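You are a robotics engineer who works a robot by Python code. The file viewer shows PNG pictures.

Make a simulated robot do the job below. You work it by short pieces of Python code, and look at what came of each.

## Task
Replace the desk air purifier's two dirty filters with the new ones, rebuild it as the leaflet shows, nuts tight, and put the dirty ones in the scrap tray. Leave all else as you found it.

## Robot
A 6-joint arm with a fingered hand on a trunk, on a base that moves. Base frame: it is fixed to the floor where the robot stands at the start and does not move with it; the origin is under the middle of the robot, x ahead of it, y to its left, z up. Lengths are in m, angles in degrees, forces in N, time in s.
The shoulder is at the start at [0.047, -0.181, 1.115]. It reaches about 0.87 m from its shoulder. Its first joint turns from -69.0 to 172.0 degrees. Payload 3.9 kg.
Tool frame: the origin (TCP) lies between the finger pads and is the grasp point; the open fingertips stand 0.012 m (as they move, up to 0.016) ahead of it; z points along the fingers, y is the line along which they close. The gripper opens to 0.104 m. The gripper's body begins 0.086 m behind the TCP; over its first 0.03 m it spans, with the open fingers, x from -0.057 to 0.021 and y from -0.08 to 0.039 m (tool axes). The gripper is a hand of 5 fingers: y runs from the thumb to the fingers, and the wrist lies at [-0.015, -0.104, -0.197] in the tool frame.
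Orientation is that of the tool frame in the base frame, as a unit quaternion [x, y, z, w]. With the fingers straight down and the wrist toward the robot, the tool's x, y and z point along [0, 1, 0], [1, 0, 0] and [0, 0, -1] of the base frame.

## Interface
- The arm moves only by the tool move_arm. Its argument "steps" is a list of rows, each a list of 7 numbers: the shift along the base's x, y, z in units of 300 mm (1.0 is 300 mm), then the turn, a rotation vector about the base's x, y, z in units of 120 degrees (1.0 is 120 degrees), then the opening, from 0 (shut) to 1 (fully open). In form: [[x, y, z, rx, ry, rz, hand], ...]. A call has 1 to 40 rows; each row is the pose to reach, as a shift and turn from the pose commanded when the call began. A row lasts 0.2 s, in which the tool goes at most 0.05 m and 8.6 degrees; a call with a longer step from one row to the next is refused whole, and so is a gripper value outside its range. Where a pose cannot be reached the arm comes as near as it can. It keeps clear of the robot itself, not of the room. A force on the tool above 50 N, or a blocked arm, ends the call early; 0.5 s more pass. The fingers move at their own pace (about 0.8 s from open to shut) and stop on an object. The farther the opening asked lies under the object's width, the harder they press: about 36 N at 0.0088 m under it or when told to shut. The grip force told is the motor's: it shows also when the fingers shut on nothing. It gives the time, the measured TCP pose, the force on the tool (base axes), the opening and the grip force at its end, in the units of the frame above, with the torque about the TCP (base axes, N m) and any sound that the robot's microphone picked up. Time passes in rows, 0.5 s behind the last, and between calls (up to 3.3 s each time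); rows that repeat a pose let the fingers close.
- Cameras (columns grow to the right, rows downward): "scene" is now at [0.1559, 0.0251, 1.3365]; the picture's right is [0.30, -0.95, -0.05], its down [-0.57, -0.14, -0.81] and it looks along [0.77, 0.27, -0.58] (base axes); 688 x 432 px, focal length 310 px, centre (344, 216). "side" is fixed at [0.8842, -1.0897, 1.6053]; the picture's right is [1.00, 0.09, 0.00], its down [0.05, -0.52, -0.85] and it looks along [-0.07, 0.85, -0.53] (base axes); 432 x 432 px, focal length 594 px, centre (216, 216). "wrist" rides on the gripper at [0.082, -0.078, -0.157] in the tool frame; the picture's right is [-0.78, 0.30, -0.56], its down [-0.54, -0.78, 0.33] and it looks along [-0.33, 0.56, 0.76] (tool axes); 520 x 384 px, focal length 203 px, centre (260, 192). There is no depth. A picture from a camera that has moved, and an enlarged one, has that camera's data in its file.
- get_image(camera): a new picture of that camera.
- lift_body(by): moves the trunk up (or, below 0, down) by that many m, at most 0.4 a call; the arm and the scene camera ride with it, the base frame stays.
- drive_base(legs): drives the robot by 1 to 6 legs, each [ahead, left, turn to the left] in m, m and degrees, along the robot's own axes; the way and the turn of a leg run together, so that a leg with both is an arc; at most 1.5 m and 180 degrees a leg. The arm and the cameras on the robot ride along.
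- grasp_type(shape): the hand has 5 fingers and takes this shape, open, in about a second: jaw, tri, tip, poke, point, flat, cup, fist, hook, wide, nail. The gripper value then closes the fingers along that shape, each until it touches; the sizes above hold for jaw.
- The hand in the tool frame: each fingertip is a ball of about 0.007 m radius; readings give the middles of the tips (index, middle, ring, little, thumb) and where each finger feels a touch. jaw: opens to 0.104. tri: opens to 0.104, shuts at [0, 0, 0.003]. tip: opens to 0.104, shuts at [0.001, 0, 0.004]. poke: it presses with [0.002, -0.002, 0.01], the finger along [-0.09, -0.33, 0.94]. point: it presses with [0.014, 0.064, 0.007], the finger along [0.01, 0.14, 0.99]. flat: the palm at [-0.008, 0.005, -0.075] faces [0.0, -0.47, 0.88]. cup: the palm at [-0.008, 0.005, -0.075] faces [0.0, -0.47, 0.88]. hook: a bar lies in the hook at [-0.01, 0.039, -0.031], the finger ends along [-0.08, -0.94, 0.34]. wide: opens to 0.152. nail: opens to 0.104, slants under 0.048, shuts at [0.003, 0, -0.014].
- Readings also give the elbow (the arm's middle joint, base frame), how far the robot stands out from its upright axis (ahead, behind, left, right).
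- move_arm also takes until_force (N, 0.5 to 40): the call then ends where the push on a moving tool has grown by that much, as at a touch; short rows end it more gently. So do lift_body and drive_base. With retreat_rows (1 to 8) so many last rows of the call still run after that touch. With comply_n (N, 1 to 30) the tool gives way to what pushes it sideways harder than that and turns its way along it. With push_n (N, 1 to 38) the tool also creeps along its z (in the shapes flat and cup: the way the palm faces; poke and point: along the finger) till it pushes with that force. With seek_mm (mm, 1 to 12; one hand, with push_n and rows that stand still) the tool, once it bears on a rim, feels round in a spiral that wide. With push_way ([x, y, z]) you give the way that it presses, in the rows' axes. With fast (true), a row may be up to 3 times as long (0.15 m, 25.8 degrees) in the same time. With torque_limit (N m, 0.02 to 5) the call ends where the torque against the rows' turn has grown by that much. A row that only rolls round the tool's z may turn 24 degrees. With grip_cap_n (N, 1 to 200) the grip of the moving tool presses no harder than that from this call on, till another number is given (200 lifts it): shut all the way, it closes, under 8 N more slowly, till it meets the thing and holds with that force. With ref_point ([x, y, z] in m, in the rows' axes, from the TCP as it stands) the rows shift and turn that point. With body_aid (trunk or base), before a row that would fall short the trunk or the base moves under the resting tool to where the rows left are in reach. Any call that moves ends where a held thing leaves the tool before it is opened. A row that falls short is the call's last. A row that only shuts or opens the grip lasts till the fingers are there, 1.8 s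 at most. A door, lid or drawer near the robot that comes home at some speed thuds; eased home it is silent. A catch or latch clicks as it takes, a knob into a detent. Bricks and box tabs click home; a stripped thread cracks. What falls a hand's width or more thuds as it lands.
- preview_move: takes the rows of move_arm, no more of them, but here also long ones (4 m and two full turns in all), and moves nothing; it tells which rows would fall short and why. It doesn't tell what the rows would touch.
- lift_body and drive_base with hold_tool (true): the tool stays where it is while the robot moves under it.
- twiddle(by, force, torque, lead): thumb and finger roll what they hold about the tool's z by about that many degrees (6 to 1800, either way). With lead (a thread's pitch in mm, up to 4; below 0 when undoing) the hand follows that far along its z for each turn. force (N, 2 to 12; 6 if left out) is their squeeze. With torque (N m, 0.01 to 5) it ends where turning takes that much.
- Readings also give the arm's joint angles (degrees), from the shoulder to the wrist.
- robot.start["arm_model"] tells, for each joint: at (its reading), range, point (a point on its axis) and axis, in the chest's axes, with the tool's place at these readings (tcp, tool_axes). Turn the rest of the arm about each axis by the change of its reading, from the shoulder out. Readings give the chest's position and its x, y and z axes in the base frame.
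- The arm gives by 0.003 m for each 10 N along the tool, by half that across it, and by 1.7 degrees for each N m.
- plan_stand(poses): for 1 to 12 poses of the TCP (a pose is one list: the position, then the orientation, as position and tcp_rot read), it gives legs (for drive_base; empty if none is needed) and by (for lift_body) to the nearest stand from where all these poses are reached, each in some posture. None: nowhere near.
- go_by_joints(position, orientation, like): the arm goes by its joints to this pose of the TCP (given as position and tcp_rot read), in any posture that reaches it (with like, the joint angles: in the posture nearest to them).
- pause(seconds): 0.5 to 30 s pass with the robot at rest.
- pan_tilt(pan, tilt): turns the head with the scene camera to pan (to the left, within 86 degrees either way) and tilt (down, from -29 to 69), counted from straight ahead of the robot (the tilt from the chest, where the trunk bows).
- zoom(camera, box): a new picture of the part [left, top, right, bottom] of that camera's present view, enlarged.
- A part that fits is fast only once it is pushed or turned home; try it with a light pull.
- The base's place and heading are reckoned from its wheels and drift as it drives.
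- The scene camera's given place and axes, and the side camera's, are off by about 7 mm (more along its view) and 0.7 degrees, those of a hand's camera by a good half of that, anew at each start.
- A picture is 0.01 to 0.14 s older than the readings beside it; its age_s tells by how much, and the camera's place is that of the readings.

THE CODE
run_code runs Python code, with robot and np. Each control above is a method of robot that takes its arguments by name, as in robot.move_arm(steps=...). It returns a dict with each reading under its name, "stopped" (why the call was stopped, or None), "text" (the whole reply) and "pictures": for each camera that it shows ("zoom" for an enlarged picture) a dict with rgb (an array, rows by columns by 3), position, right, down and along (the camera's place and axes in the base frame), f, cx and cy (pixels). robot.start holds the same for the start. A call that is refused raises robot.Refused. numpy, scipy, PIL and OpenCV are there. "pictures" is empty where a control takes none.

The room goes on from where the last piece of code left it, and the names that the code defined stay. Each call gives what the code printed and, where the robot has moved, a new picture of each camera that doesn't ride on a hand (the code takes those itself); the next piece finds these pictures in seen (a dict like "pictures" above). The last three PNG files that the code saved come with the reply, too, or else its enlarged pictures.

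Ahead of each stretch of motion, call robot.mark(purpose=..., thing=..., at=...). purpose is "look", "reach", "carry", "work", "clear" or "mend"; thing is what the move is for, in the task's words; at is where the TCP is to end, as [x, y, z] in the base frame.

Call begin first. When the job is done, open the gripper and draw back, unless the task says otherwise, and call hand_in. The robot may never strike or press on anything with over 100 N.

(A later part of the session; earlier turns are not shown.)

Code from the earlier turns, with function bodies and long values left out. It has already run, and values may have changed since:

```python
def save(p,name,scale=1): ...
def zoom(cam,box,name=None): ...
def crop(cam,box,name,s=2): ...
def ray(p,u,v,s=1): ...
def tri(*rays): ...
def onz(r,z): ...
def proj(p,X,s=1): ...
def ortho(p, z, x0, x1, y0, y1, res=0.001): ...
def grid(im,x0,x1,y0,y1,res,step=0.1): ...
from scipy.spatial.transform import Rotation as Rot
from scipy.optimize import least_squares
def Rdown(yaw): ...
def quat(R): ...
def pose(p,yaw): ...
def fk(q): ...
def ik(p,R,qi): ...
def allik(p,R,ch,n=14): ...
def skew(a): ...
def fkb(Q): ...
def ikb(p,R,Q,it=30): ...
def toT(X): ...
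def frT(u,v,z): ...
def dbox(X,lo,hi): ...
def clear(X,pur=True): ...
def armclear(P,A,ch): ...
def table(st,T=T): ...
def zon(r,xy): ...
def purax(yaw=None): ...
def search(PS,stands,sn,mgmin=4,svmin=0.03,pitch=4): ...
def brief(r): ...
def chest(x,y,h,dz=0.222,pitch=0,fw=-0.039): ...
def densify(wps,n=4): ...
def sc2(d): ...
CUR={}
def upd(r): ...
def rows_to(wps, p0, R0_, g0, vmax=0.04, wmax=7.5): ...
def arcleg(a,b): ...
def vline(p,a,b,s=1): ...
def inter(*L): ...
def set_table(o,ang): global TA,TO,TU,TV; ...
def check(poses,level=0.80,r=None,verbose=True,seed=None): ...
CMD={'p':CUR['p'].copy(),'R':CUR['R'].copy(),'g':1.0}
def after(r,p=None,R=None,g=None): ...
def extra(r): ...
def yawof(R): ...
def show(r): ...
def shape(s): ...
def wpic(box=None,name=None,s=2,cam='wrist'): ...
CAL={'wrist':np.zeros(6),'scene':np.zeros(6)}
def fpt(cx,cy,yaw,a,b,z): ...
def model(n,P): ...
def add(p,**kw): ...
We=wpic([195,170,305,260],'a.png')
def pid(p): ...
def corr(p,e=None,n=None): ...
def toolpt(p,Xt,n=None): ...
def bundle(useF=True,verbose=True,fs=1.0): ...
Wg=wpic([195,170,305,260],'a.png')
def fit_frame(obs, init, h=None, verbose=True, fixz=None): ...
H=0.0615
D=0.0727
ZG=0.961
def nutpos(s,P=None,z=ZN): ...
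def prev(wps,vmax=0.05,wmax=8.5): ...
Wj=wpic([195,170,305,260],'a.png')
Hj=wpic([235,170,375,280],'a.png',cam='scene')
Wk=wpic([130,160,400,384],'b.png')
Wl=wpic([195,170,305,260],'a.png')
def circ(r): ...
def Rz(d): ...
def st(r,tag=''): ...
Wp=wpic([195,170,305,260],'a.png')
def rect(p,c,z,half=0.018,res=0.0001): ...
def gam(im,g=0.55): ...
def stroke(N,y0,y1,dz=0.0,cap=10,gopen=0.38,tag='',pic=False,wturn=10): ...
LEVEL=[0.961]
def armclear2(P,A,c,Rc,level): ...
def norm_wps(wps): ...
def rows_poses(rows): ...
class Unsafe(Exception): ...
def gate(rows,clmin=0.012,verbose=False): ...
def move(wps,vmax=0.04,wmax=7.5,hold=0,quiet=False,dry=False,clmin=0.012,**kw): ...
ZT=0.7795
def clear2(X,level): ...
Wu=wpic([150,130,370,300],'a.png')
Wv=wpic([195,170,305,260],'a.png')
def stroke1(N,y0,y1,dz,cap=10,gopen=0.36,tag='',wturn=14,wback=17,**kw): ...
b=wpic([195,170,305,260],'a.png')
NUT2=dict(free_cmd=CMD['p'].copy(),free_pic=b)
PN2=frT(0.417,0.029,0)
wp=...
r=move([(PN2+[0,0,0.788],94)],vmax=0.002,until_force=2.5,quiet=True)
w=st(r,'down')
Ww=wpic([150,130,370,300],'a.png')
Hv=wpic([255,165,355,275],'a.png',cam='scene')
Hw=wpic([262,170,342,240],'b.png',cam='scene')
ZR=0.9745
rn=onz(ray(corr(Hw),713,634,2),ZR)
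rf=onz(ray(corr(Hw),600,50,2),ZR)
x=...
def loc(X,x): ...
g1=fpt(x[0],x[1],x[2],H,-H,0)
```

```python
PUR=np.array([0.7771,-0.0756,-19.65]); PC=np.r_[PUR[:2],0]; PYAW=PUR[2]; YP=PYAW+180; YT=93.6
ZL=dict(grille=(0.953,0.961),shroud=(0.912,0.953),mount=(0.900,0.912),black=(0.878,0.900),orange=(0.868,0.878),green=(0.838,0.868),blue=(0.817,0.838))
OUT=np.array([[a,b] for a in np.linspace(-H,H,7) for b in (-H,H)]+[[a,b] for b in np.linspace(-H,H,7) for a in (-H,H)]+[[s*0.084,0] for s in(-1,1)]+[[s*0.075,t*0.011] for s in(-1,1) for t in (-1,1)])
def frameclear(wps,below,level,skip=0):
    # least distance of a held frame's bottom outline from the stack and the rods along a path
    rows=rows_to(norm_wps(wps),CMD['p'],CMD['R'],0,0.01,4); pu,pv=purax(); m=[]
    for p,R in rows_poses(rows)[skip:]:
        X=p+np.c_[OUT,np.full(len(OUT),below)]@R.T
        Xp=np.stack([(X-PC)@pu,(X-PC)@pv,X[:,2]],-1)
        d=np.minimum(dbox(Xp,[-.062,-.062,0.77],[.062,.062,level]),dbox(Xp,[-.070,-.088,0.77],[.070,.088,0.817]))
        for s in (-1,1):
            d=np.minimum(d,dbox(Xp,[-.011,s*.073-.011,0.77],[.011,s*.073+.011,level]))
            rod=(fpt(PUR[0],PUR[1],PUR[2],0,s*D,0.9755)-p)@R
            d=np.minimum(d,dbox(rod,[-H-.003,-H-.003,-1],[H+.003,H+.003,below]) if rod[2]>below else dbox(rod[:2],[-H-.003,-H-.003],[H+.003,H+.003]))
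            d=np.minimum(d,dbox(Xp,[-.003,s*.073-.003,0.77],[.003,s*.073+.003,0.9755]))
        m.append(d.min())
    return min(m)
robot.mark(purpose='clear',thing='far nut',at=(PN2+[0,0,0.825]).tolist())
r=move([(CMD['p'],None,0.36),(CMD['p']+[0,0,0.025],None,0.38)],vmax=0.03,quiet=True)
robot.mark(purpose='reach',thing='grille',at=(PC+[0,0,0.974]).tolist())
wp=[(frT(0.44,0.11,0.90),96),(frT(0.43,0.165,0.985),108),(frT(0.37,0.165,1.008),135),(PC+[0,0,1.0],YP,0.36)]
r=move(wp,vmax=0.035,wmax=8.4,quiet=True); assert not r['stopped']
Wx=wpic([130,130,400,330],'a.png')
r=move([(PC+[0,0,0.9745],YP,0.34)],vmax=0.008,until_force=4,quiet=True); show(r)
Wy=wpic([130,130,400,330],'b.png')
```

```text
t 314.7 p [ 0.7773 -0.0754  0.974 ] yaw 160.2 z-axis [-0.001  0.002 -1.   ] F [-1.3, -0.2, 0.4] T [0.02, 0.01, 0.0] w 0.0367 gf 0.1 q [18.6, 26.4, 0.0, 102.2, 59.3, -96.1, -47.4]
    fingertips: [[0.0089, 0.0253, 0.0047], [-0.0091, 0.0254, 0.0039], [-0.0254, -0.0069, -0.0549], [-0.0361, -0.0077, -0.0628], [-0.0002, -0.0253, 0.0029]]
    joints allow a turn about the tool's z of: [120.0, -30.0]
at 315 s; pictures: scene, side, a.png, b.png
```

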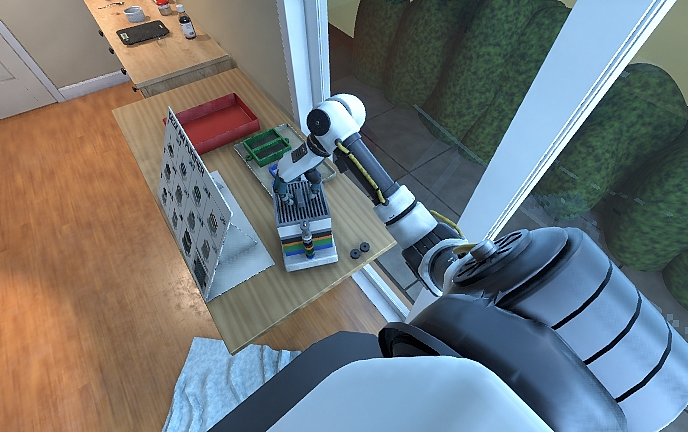

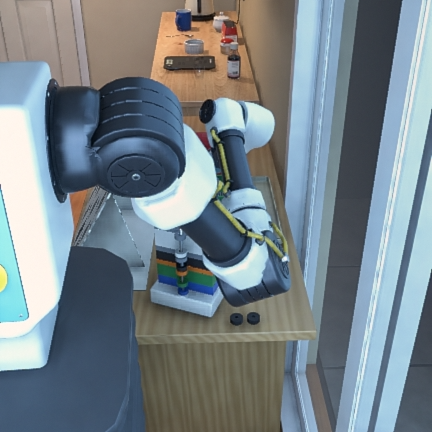

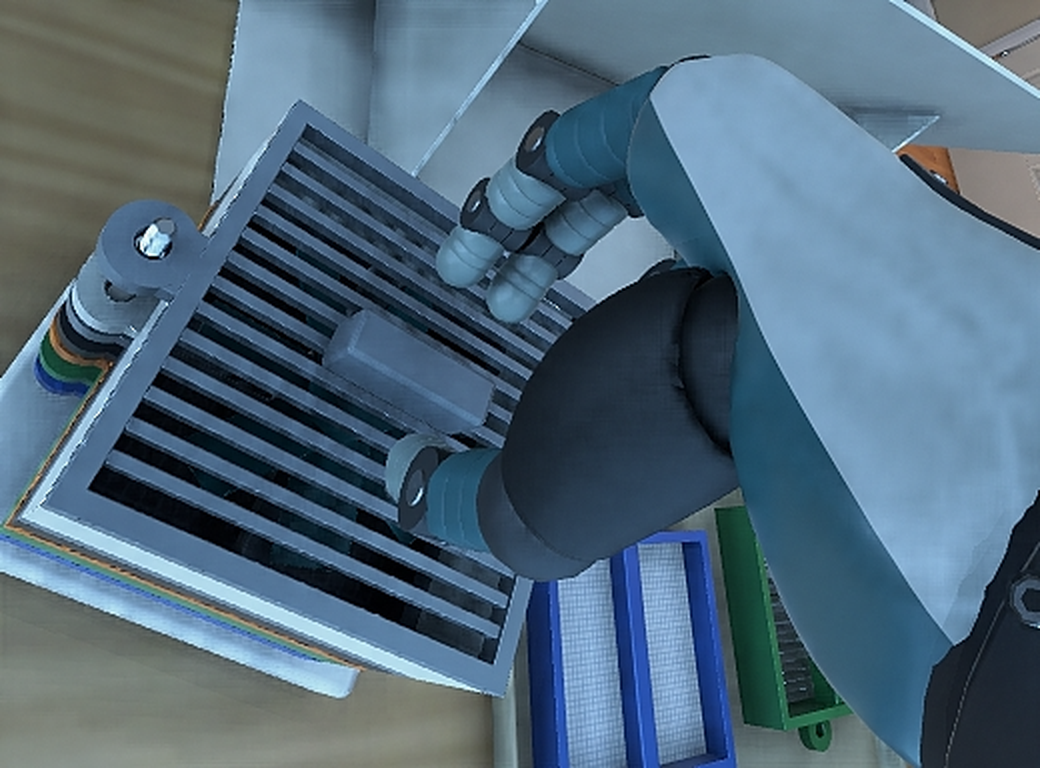

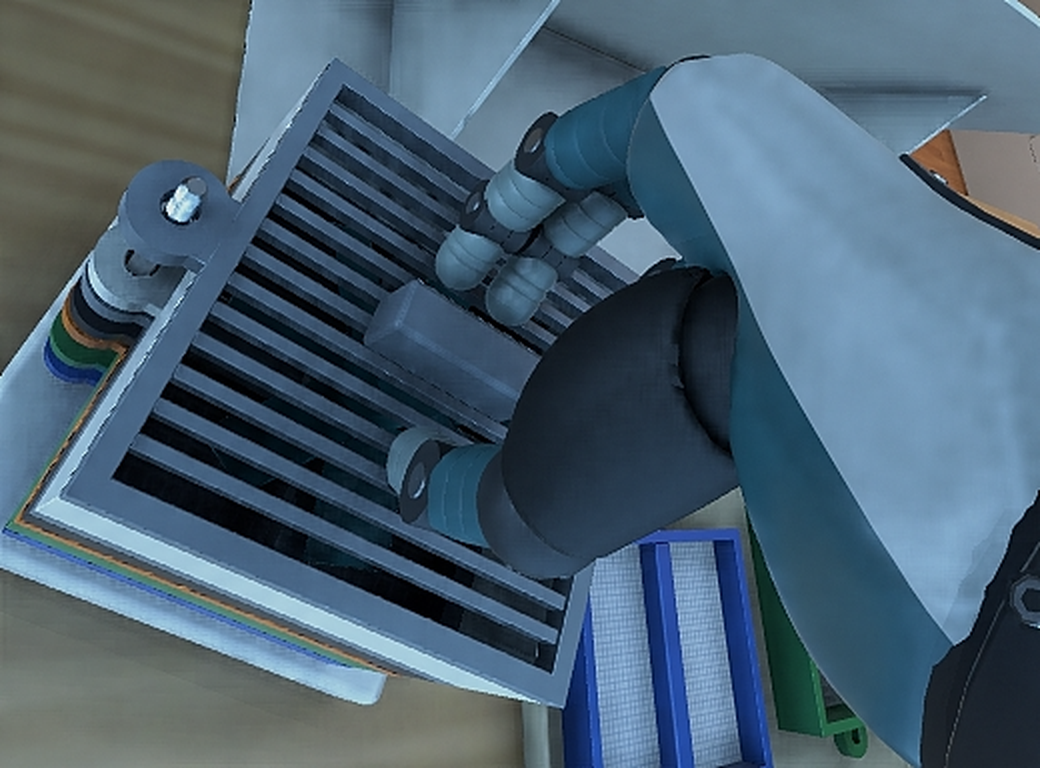

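```python
def tips(r): print('   tips',np.array(r['fingertips'])[[0,1,2,4]].tolist(),[l for l in extra(r) if l.startswith('touch')],'F',r.get('mean force',r['contact_force']),'w',r['gripper_width'],'gf',r['gripper_force'],'p',CUR['p'])
REF={}
BOX=[130,130,400,330]
r=move([(CMD['p'],None,0.0)],hold=2,grip_cap_n=14,quiet=True); tips(r)
REF['grille_on']=wpic(BOX,'a.png')
robot.mark(purpose='carry',thing='grille',at=frT(0.498,0.092,0.80).tolist())
r=move([(PC+[0,0,1.006],YP)],vmax=0.006,until_force=6,hold=2,quiet=True); tips(r)
REF['grille_up']=wpic(BOX,'b.png'); REF['grille_uph']=wpic([255,155,355,265],'c.png',cam='scene')
TA_=frT(0.498,0.092,0); TB_=frT(0.492,0.228,0)
wp=[(frT(0.39,0.165,1.006),125),(frT(0.475,0.165,1.0),98),(frT(0.498,0.13,0.93),YT),(TA_+[0,0,0.85],YT),(TA_+[0,0,0.812],YT)]
print(frameclear(wp,0.0215,0.953)); LEVEL[0]=0.953; move(wp,dry='v')
```

```text
tips [[0.0082, 0.012, 0.0023], [-0.0101, 0.0116, 0.0029], [-0.0256, -0.007, -0.059], [0.0002, -0.013, 0.0015]] ['touch: [[0.008, 0.0069, 0.0028], [-0.0089, 0.0075, 0.0026], -, -, [0.0008, -0.0067, 0.0021]]'] F [-0.79, 0.22, 0.24] w 0.015 gf 13.7 p [ 0.7777 -0.076   0.9712]
   tips [[0.0082, 0.0111, 0.0043], [-0.0077, 0.0111, 0.0037], [-0.0249, -0.0038, -0.0663], [0.0, -0.0128, 0.0022]] ['touch: [[0.0075, 0.0061, 0.0043], [-0.0079, 0.0062, 0.0038], -, -, [-0.0001, -0.008, 0.002]]'] F [-0.09, -0.12, -0.72] w 0.012 gf 14.2 p [ 0.7786 -0.0771  1.004 ]
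0.00899999999999997
[0.321 0.153 1.006] [ 19.  31.   0. 105.  61. -94. -39.] elT [ 0.41 -0.18  1.09] err 0.000 cl 0.081 mg 21 sv 0.091
[0.338 0.156 1.006] [ 17.  34.   0. 106.  60. -90. -33.] elT [ 0.42 -0.19  1.09] err 0.000 cl 0.067 mg 25 sv 0.088
[0.356 0.159 1.006] [ 15.  36.   0. 106.  59. -86. -27.] elT [ 0.44 -0.2   1.1 ] err 0.000 cl 0.054 mg 29 sv 0.085
[0.373 0.162 1.006] [ 14.  38.   0. 107.  56. -82. -21.] elT [ 0.45 -0.21  1.1 ] err 0.000 cl 0.045 mg 33 sv 0.083
[0.39  0.165 1.006] [ 12.  40.   0. 107.  54. -79. -15.] elT [ 0.45 -0.22  1.1 ] err 0.000 cl 0.037 mg 36 sv 0.081
[0.411 0.165 1.004] [ 10.  43.   0. 107.  52. -76.  -9.] elT [ 0.47 -0.23  1.11] err 0.000 cl 0.027 mg 37 sv 0.078
[0.432 0.165 1.003] [  9.  45.   0. 106.  50. -73.  -2.] elT [ 0.48 -0.23  1.12] err 0.000 cl 0.020 mg 38 sv 0.075
[0.454 0.165 1.002] [  7.  47.   0. 105.  47. -70.   4.] elT [ 0.48 -0.24  1.12] err 0.000 cl 0.015 mg 39 sv 0.073
[0.475 0.165 1.   ] [  6.  48.   0. 104.  44. -69.  10.] elT [ 0.49 -0.25  1.13] err 0.000 cl 0.012 mg 40 sv 0.071
[0.483 0.153 0.977] [  2.  49.   0. 104.  43. -64.  12.] elT [ 0.49 -0.26  1.13] err 0.000 cl 0.014 mg 40 sv 0.072
[0.49  0.142 0.953] [ -2.  49.   0. 103.  42. -60.  13.] elT [ 0.49 -0.28  1.13] err 0.000 cl 0.012 mg 41 sv 0.074
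[0.498 0.13  0.93 ] [ -5.  49.   0. 102.  40. -56.  14.] elT [ 0.49 -0.29  1.13] err 0.000 cl 0.013 mg 42 sv 0.078
[0.498 0.117 0.903] [ -8.  47.   0. 100.  38. -53.  14.] elT [ 0.49 -0.3   1.12] err 0.000 cl 0.019 mg 44 sv 0.084
[0.498 0.105 0.877] [-10.  45.   0.  98.  37. -49.  12.] elT [ 0.48 -0.31  1.11] err 0.000 cl 0.027 mg 46 sv 0.089
[0.498 0.092 0.85 ] [-12.  43.   0.  96.  36. -46.  10.] elT [ 0.47 -0.32  1.1 ] err 0.000 cl 0.036 mg 48 sv 0.087
[0.498 0.092 0.812] [ -9.  37.   0.  89.  35. -43.   4.] elT [ 0.45 -0.31  1.08] err 0.000 cl 0.037 mg 55 sv 0.083
False err 0.0000 cl 0.012 mg 20.7 sv 0.071 | every row is in reach 16 rows
at 318 s; pictures: scene, side, a.png, b.png, c.png
```

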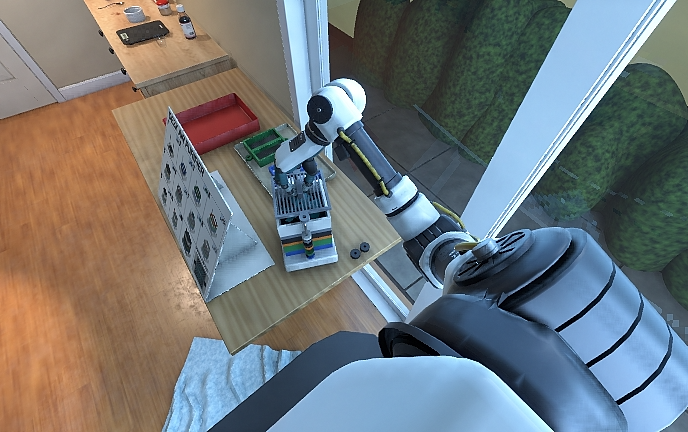

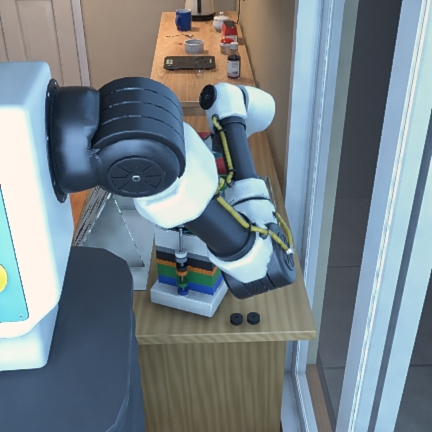

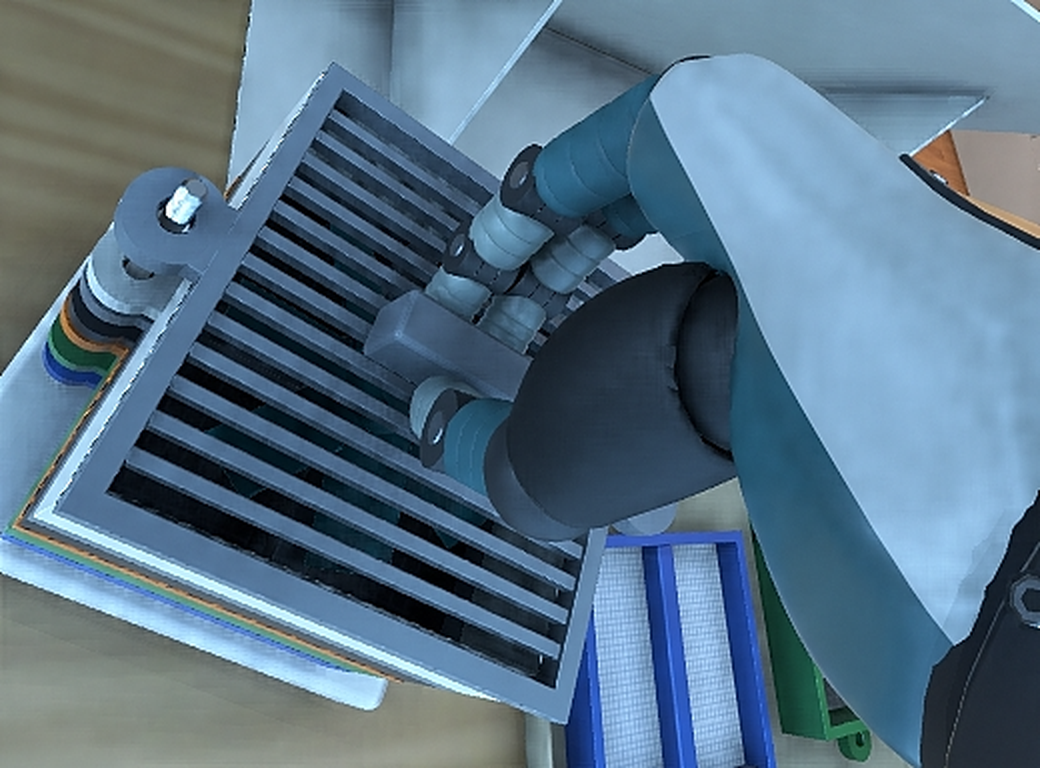

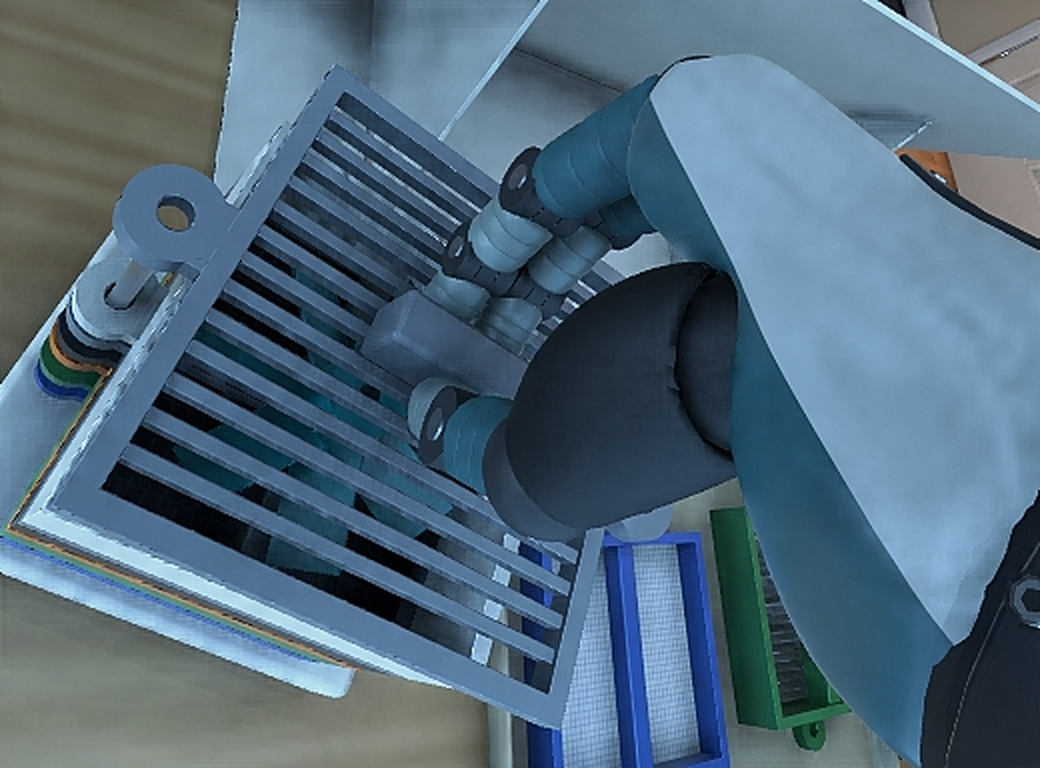

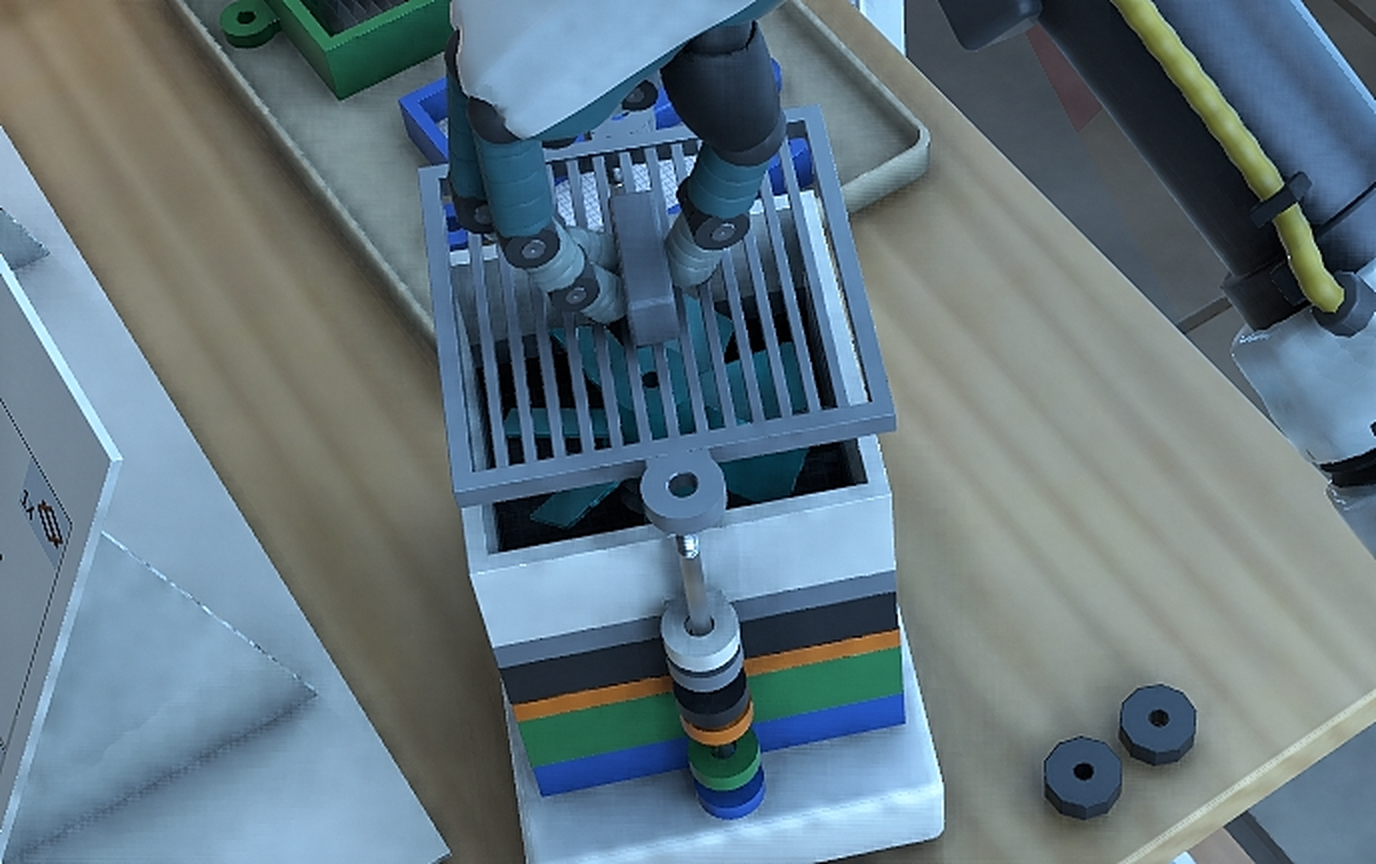

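```python
def toolcam(p):
    # camera in the tool frame (calibrated), for a wrist picture
    q=dict(p); B=np.stack([p['right'],p['down'],p['along']],1); U,_,Vt=np.linalg.svd(B); B=U@Vt
    e=CAL['wrist']; Bt=WB0@Rot.from_rotvec(e[3:]).as_matrix()
    q['position']=WP0+WB0@e[:3]; q['right'],q['down'],q['along']=Bt.T
    return q
L_=[We,Wg,Wj,Wl,Wp,Wv,Ww,Wx,Wy]
WP0=np.mean([(p['position']-p['tcp'])@p['R'] for p in L_],0)
WB0=Rot.from_matrix([p['R'].T@np.stack([p['right'],p['down'],p['along']],1) for p in L_]).mean().as_matrix()
print(WP0,np.std([(p['position']-p['tcp'])@p['R'] for p in L_],0))
def inhand(p,obs,verbose=True,z0=0.012):
    # obs: {(x,y,z) in the part's frame (tool-like axes, origin at the top's middle): (u,v)}
    X=np.array(list(obs),float); uv=np.array(list(obs.values()),float); cam=toolcam(p)
    f=lambda x:(proj(cam,X@Rot.from_rotvec(x[3:]).as_matrix().T+x[:3],2)-uv).ravel()
    s=least_squares(f,[0,0,z0,0,0,0],x_scale=[.001]*3+[.01]*3)
    if verbose: print('in hand mm',(s.x[:3]*1000).round(1),'deg',np.degrees(s.x[3:]).round(1),'res',s.fun.round(1))
    return s.x
inhand(Wy,{(H,H,0):(335,58),(H,-H,0):(60,497),(-H,-H,0):(562,708),(D,0,0):(181,206)})
inhand(REF['grille_up'],{(H,H,0):(335,64),(H,-H,0):(47,508),(-H,-H,0):(558,730),(D,0,0):(176,213)})
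wp=[(frT(0.39,0.18,1.007),125),(frT(0.47,0.205,1.0),98),(frT(0.495,0.19,0.92),YT),(TA_+[0,0.02,0.85],YT),(TA_+[0,0,0.812],YT)]
fc=frameclear(wp,0.0225,0.953); print(fc); assert fc>0.006
r=move(wp,vmax=0.03,quiet=True,clmin=0.02); assert not r['stopped']; tips(r)
Wz=wpic(BOX,'a.png')
r=move([(TA_+[0,0,0.794],YT)],vmax=0.002,until_force=2.5,quiet=True); tips(r)
Waa=wpic(BOX,'b.png')
```

```text
[ 0.0817 -0.0791 -0.1564] [0.001  0.0007 0.0009]
in hand mm [ 0.3  2.1 12.6] deg [-0.2  0.6 -0.2] res [-0.6 -1.5  2.3 -1.2 -0.5  1.7 -1.8  1.1]
in hand mm [ 0.4 -1.6 11.2] deg [0.  0.5 0.7] res [-0.3 -1.   1.8 -0.7 -0.4  1.2 -1.6  0.5]
0.007163272031692583
   tips [[0.0084, 0.0108, 0.0022], [-0.0077, 0.0111, 0.0037], [-0.0249, -0.0038, -0.0663], [0.0, -0.0128, 0.0022]] ['touch: [[0.0086, 0.0069, 0.0032], [-0.0078, 0.006, 0.0039], -, -, [0.0002, -0.0084, 0.0022]]'] F [-0.6, 0.2, -0.8] w 0.0123 gf 14.1 p [ 0.9758 -0.12    0.8123]
STOPPED stopped in row 9: the force on the tool changed by as much as was asked; the commanded pose now lies on the row's line, as far along as the tool got
   tips [[0.0083, 0.011, 0.0038], [-0.0077, 0.0111, 0.0037], [-0.0249, -0.0038, -0.0663], [0.0, -0.0128, 0.0022]] ['touch: [[0.0091, 0.0055, 0.0037], [-0.008, 0.0062, 0.0038], -, -, [0.0, -0.0081, 0.0024]]'] F [0.7, 0.0, -0.3] w 0.0119 gf 14.0 p [ 0.9748 -0.1228  0.8   ]
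at 325 s; pictures: scene, side, a.png, b.png
```

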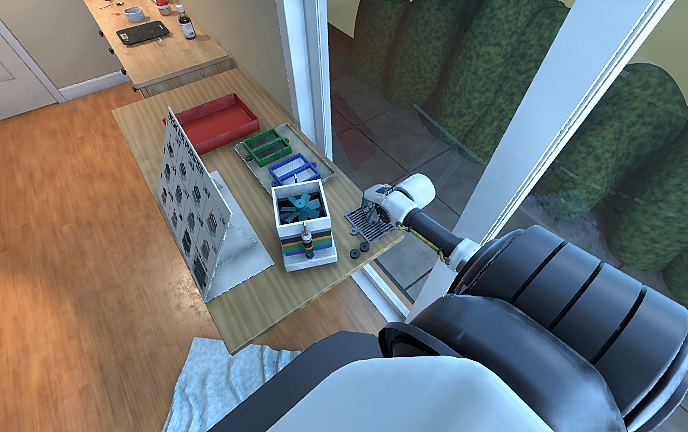

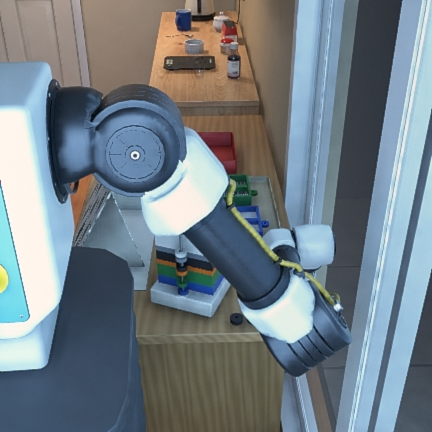

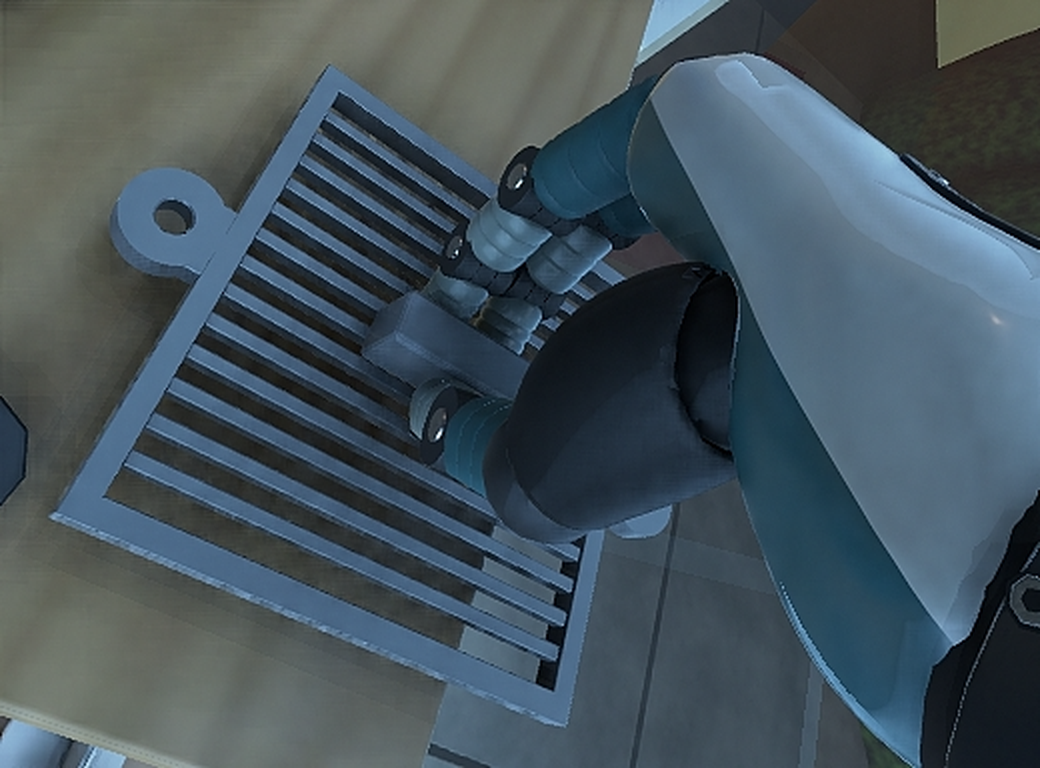

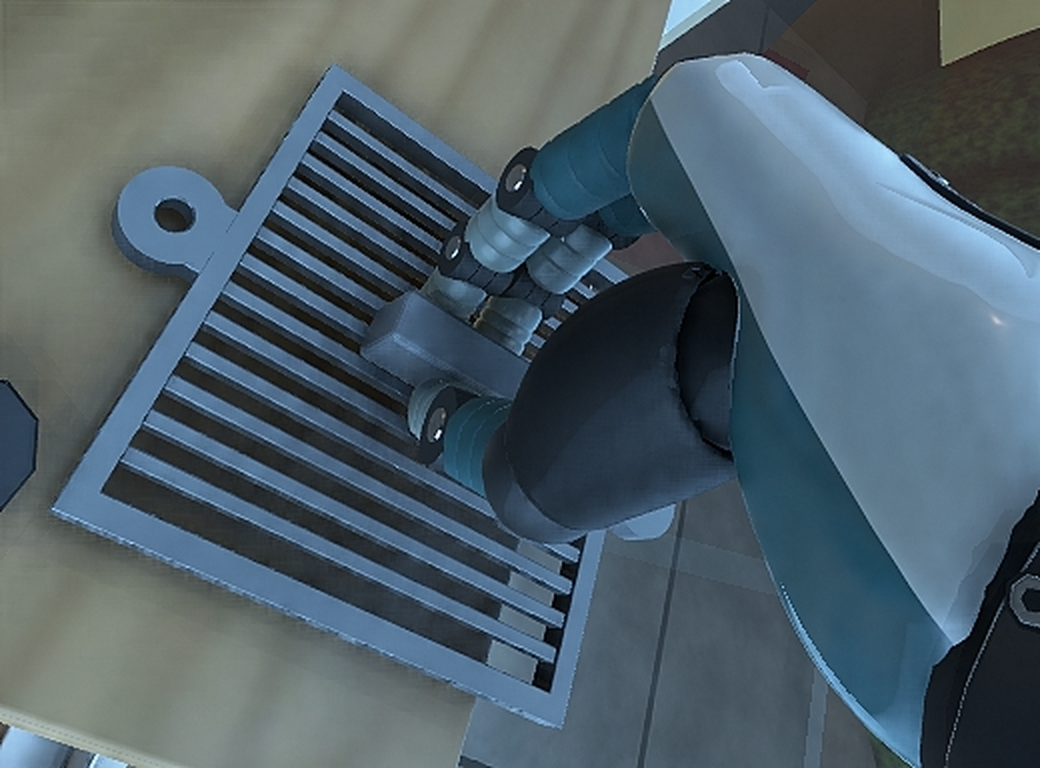

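```python
PARK={'grille':dict(cmd=CMD['p'].copy(),meas=CUR['p'].copy(),pic=Waa)}
Hx=wpic([262,170,342,240],'a.png',cam='scene')
robot.mark(purpose='clear',thing='grille',at=(TA_+[0,0,0.83]).tolist())
r=move([(CMD['p'],None,0.3),(TA_+[0,0,0.83],None,0.4)],vmax=0.03,quiet=True)
robot.mark(purpose='reach',thing='shroud',at=(PC+[0,0,0.94]).tolist())
wp=[(frT(0.47,0.17,0.92),98),(frT(0.42,0.185,0.995),118),(PC+[0,0,1.0],YP,1.0)]
r=move(wp,vmax=0.04,wmax=8.4,quiet=True,clmin=0.02); assert not r['stopped']
shape('wide')
Wab=wpic([100,100,420,360],'b.png'); Hy=wpic([250,150,360,265],'c.png',cam='scene')
```

```text
t 331.4 p [ 0.7766 -0.0752  0.9983] yaw 160.3 z-axis [ 0.001  0.006 -1.   ] F [0.2, 0.3, -0.3] T [-0.01, -0.01, 0.02] w 0.1515 gf 0.1 q [20.4, 27.4, 0.0, 104.4, 60.7, -98.4, -44.6]
    fingertips: [[0.0076, 0.0827, -0.0141], [-0.0108, 0.0832, -0.0136], [-0.0281, 0.0766, -0.0129], [-0.0455, 0.0694, -0.0282], [0.0022, -0.0835, -0.0153]]
at 331 s; pictures: scene, side, a.png, b.png, c.png
```

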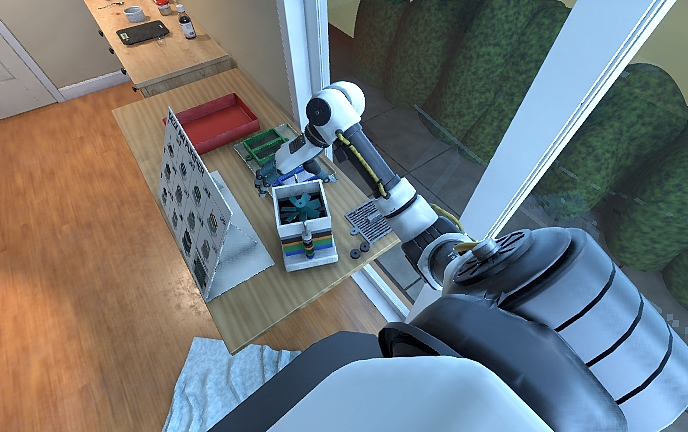

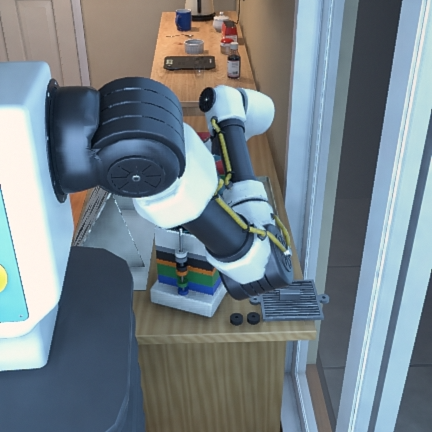

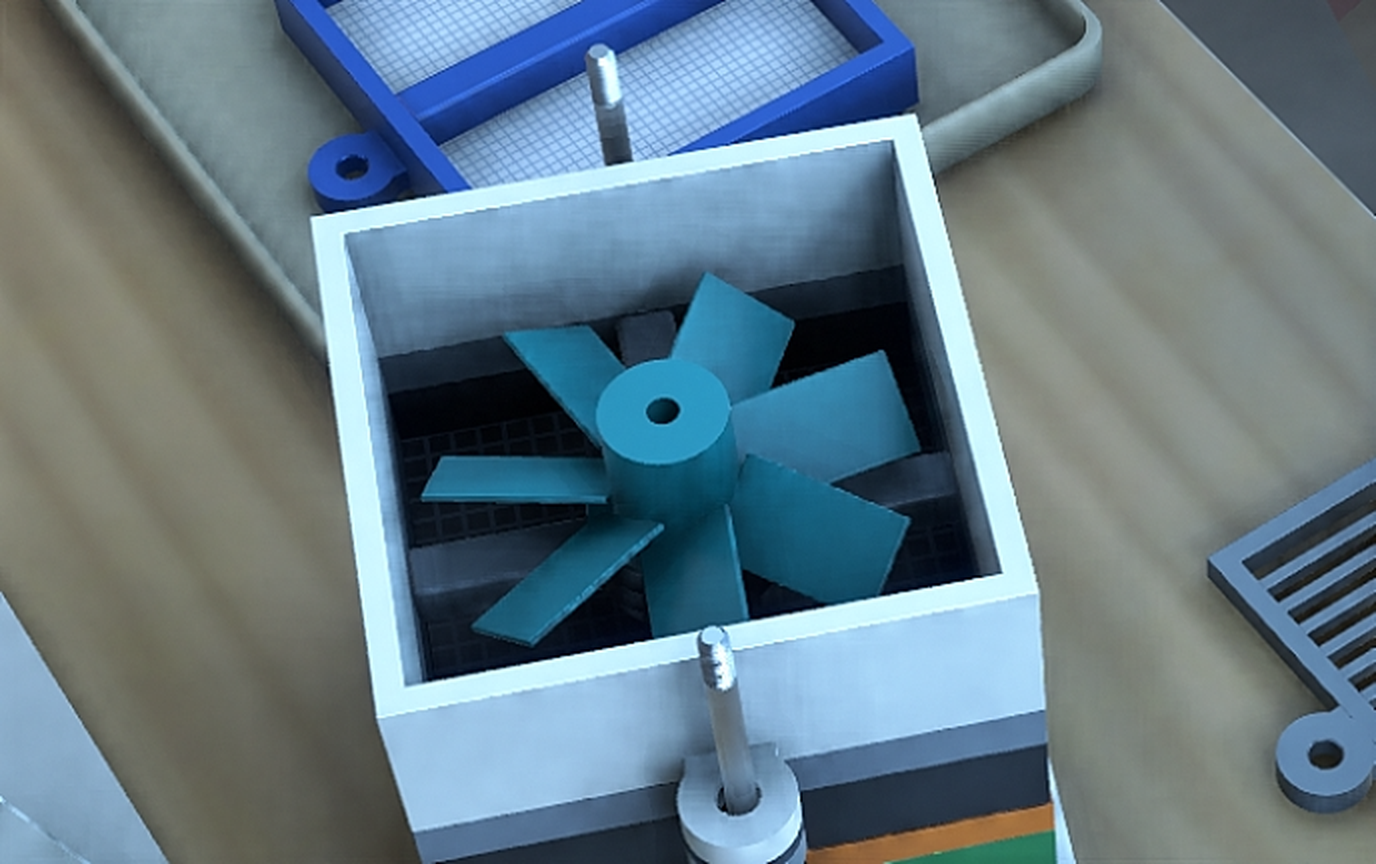

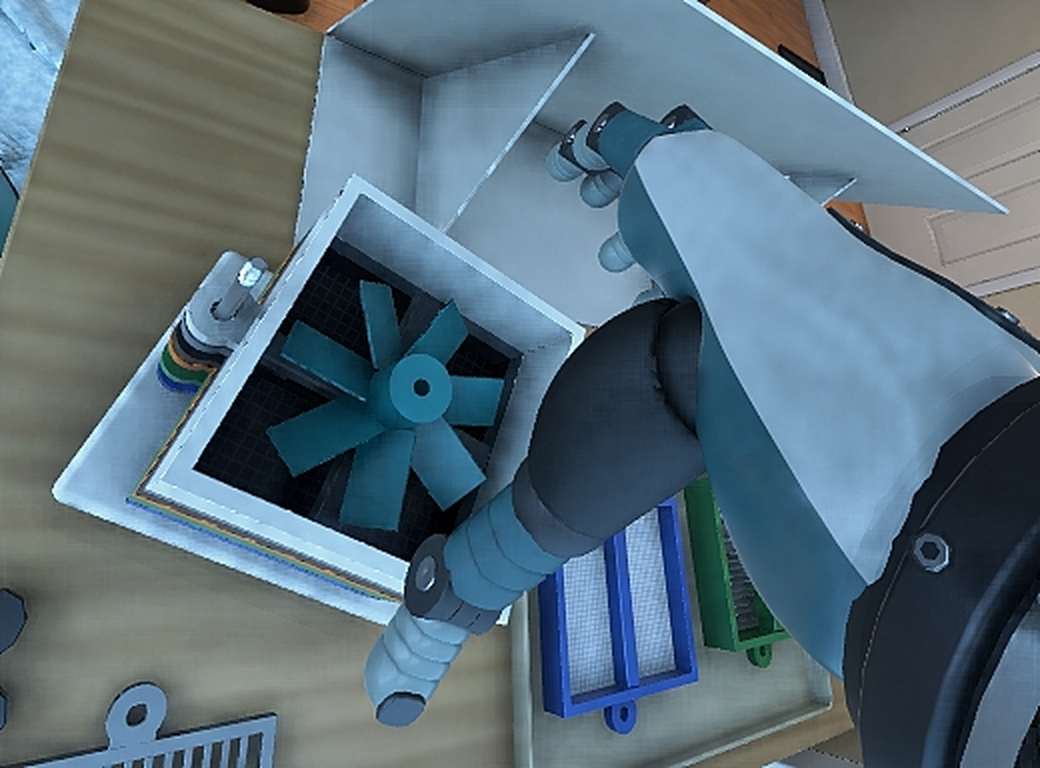

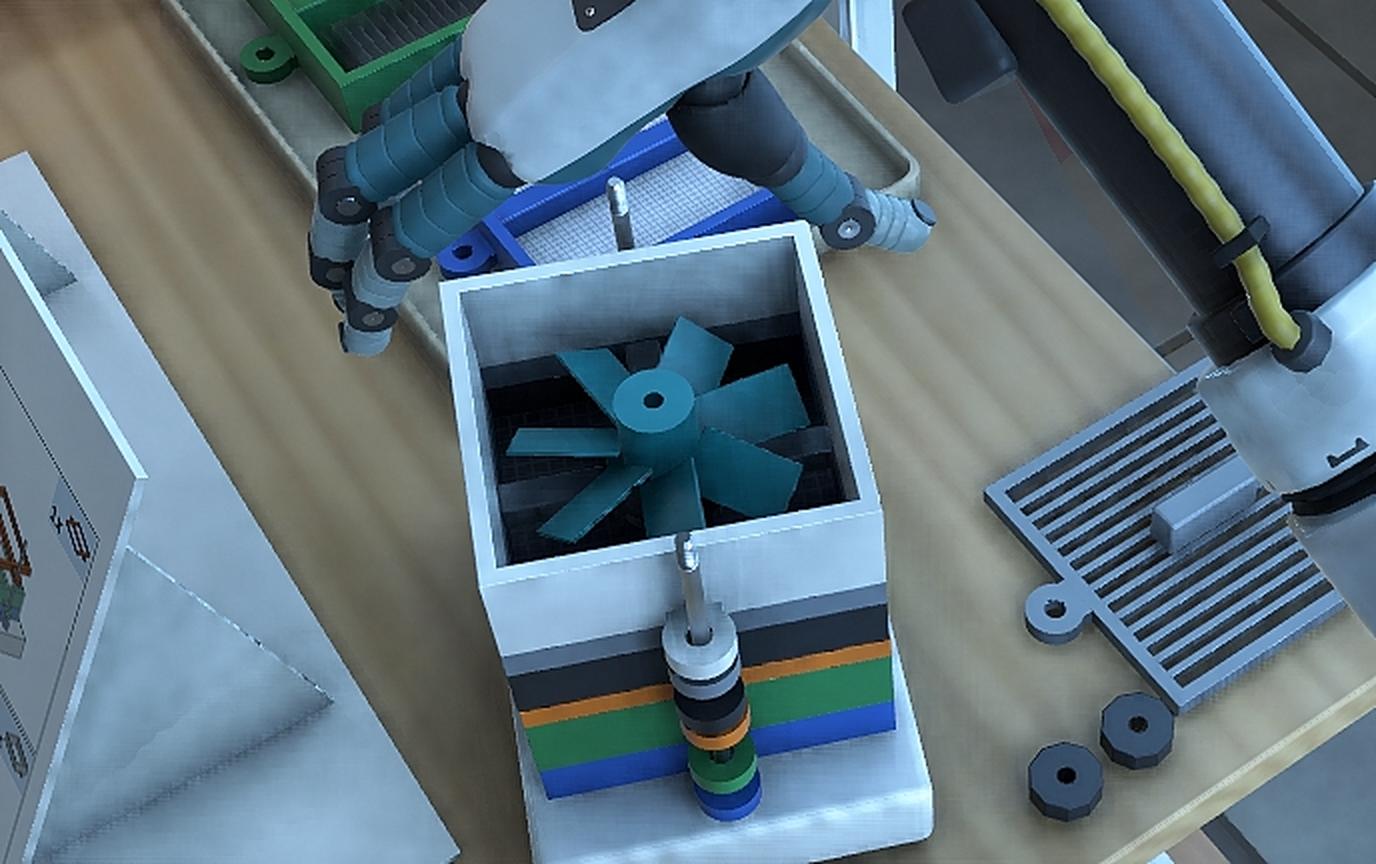

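```python
r=move([(PC+[0,0,0.962],YP,0.89)],vmax=0.012,until_force=4,hold=1,quiet=True); tips(r)
Wac=wpic([100,100,420,384],'a.png'); Hz=wpic([255,160,345,240],'b.png',cam='scene')
```

```text
tips [[0.0061, 0.0736, -0.0064], [-0.011, 0.0753, -0.0073], [-0.0264, 0.0759, -0.0095], [0.0002, -0.0754, -0.008]] [] F [0.8, -0.6, 0.5] w 0.1354 gf 0.0 p [ 0.7771 -0.0742  0.9601]
at 334 s; pictures: scene, side, a.png, b.png
```

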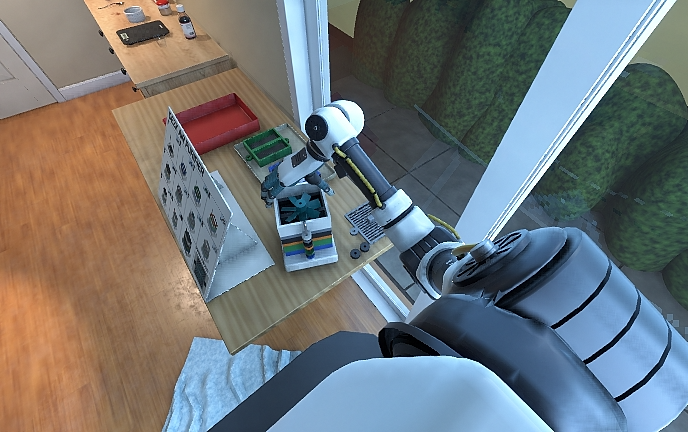

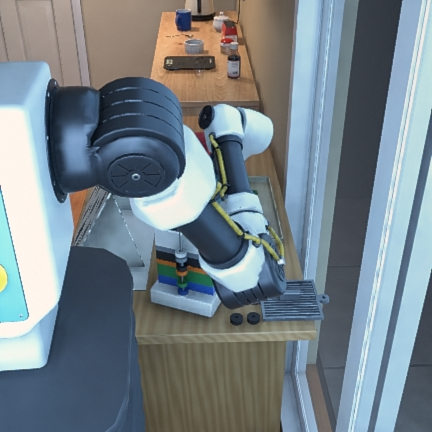

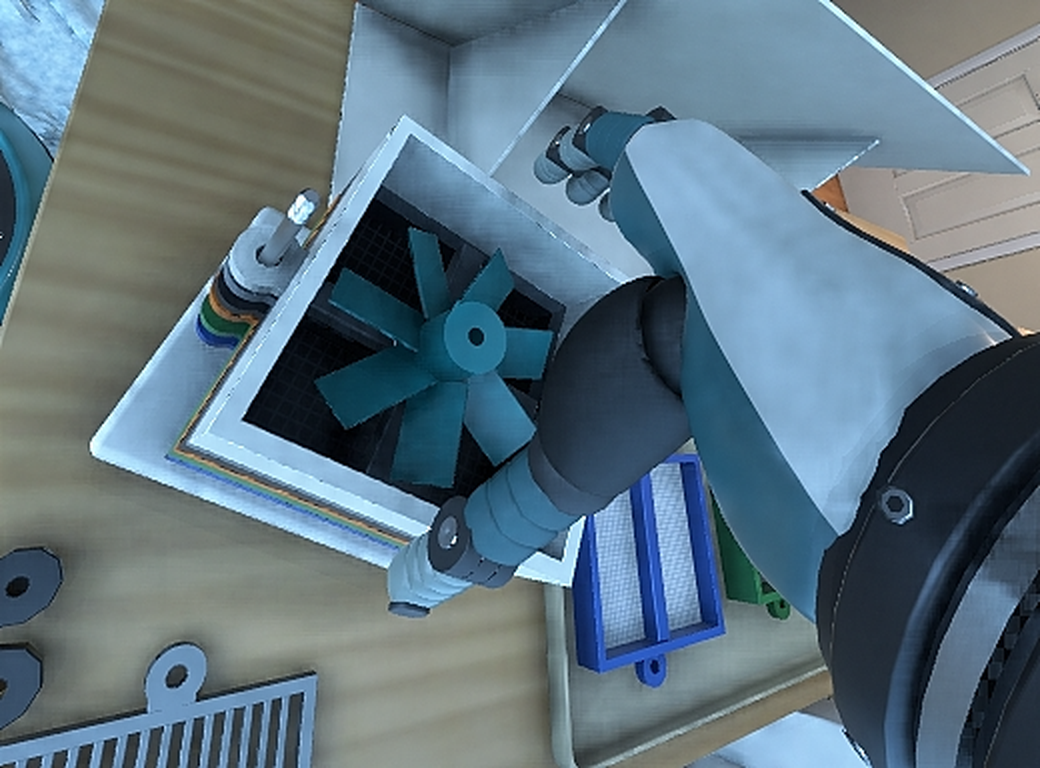

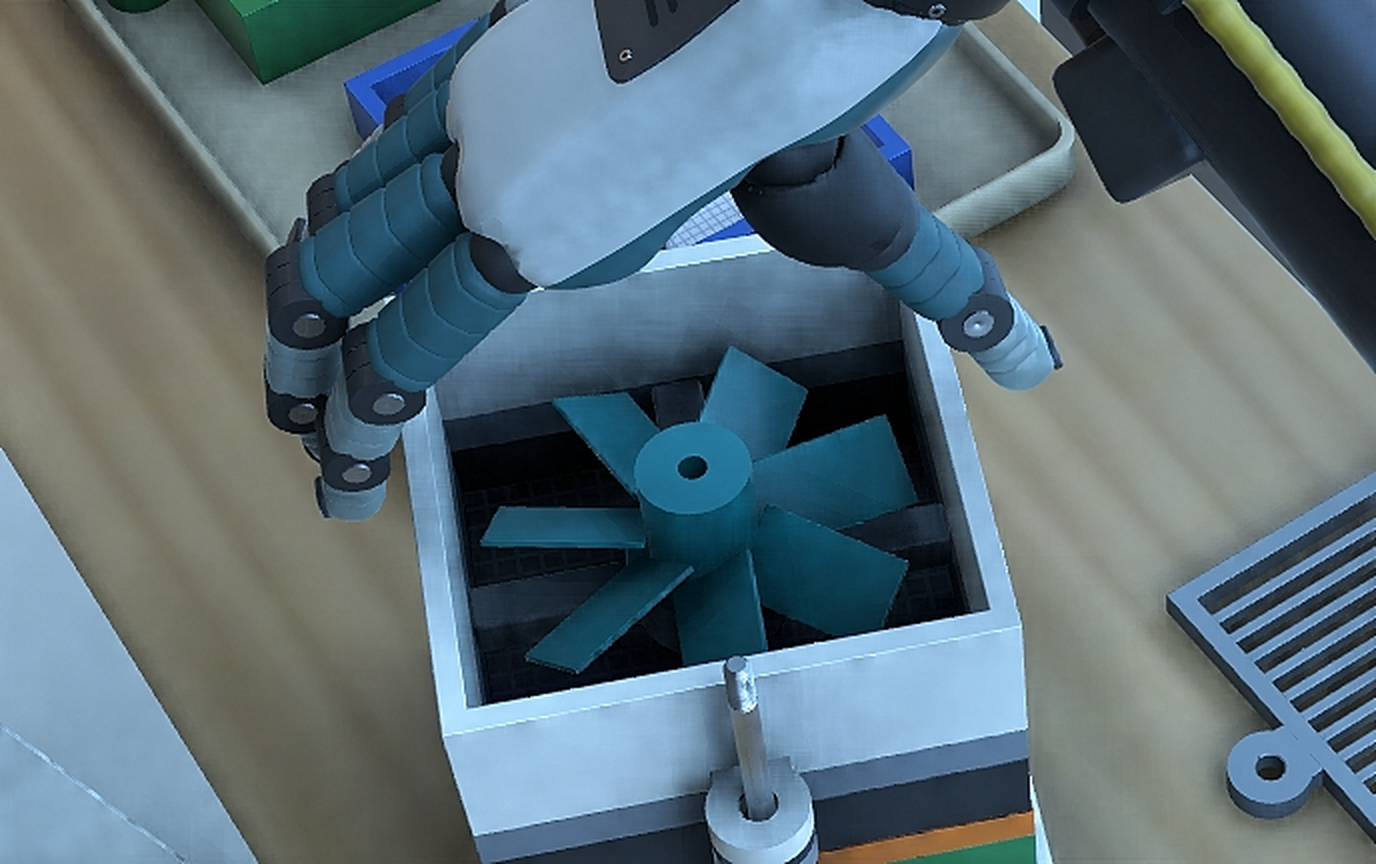

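```python
def tl(p,X): return (X-p['tcp'])@p['R']
print('g=.89 thumb IP',tl(Wac,tri(ray(corr(Wac),448,535,2),ray(corr(Hz),977,323,2))[0]),'index DIP',tl(Wac,tri(ray(corr(Wac),556,145,2),ray(corr(Hz),357,471,2))[0]),'PIP',tl(Wac,tri(ray(corr(Wac),588,125,2),ray(corr(Hz),390,403,2))[0]))
print('g=1 thumb IP',tl(Wab,tri(ray(corr(Wab),426,572,2),ray(corr(Hy),847,229,2))[0]))
print('tri open thumb IP',tl(Wk,tri(ray(corr(Wk),398,412,2),ray(corr(Hj),818,291,2))[0]))
print('fan hub top',tri(ray(corr(Wac),476,336,2),ray(corr(Hz),692,467,2)))
```

```text
g=.89 thumb IP [ 0.0062 -0.0646 -0.0274] index DIP [ 0.0135  0.0693 -0.0225] PIP [ 0.0168  0.0586 -0.0473]
g=1 thumb IP [ 0.0105 -0.0637 -0.0277]
tri open thumb IP [ 0.0063 -0.0533 -0.0141]
fan hub top (array([ 0.7757, -0.0764,  0.9509]), [0.0001, 0.0001])
at 334 s; pictures: none, as the robot has not moved
```

```python
BOXW=[100,100,420,384]
r=move([(PC+[0,0,0.9455],YP,0.91)],vmax=0.008,until_force=4,quiet=True); assert not r['stopped']
r=move([(CMD['p'],None,0.70)],hold=3,grip_cap_n=12,quiet=True); tips(r)
REF['shroud_on']=wpic(BOXW,'a.png'); Haa=wpic([255,160,345,240],'b.png',cam='scene')
```

```text
tips [[0.0057, 0.0679, -0.0013], [-0.0116, 0.0659, 0.0005], [-0.027, 0.0669, -0.003], [0.0001, -0.0687, -0.0031]] ['touch: [[0.0073, 0.0611, -0.0084], [-0.0104, 0.062, 0.0003], [-0.0274, 0.0612, -0.0048], -, [0.0004, -0.0627, -0.0095]]'] F [-1.05, 0.83, 1.59] w 0.1166 gf 12.4 p [ 0.7759 -0.0744  0.9446]
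at 336 s; pictures: scene, side, a.png, b.png
```

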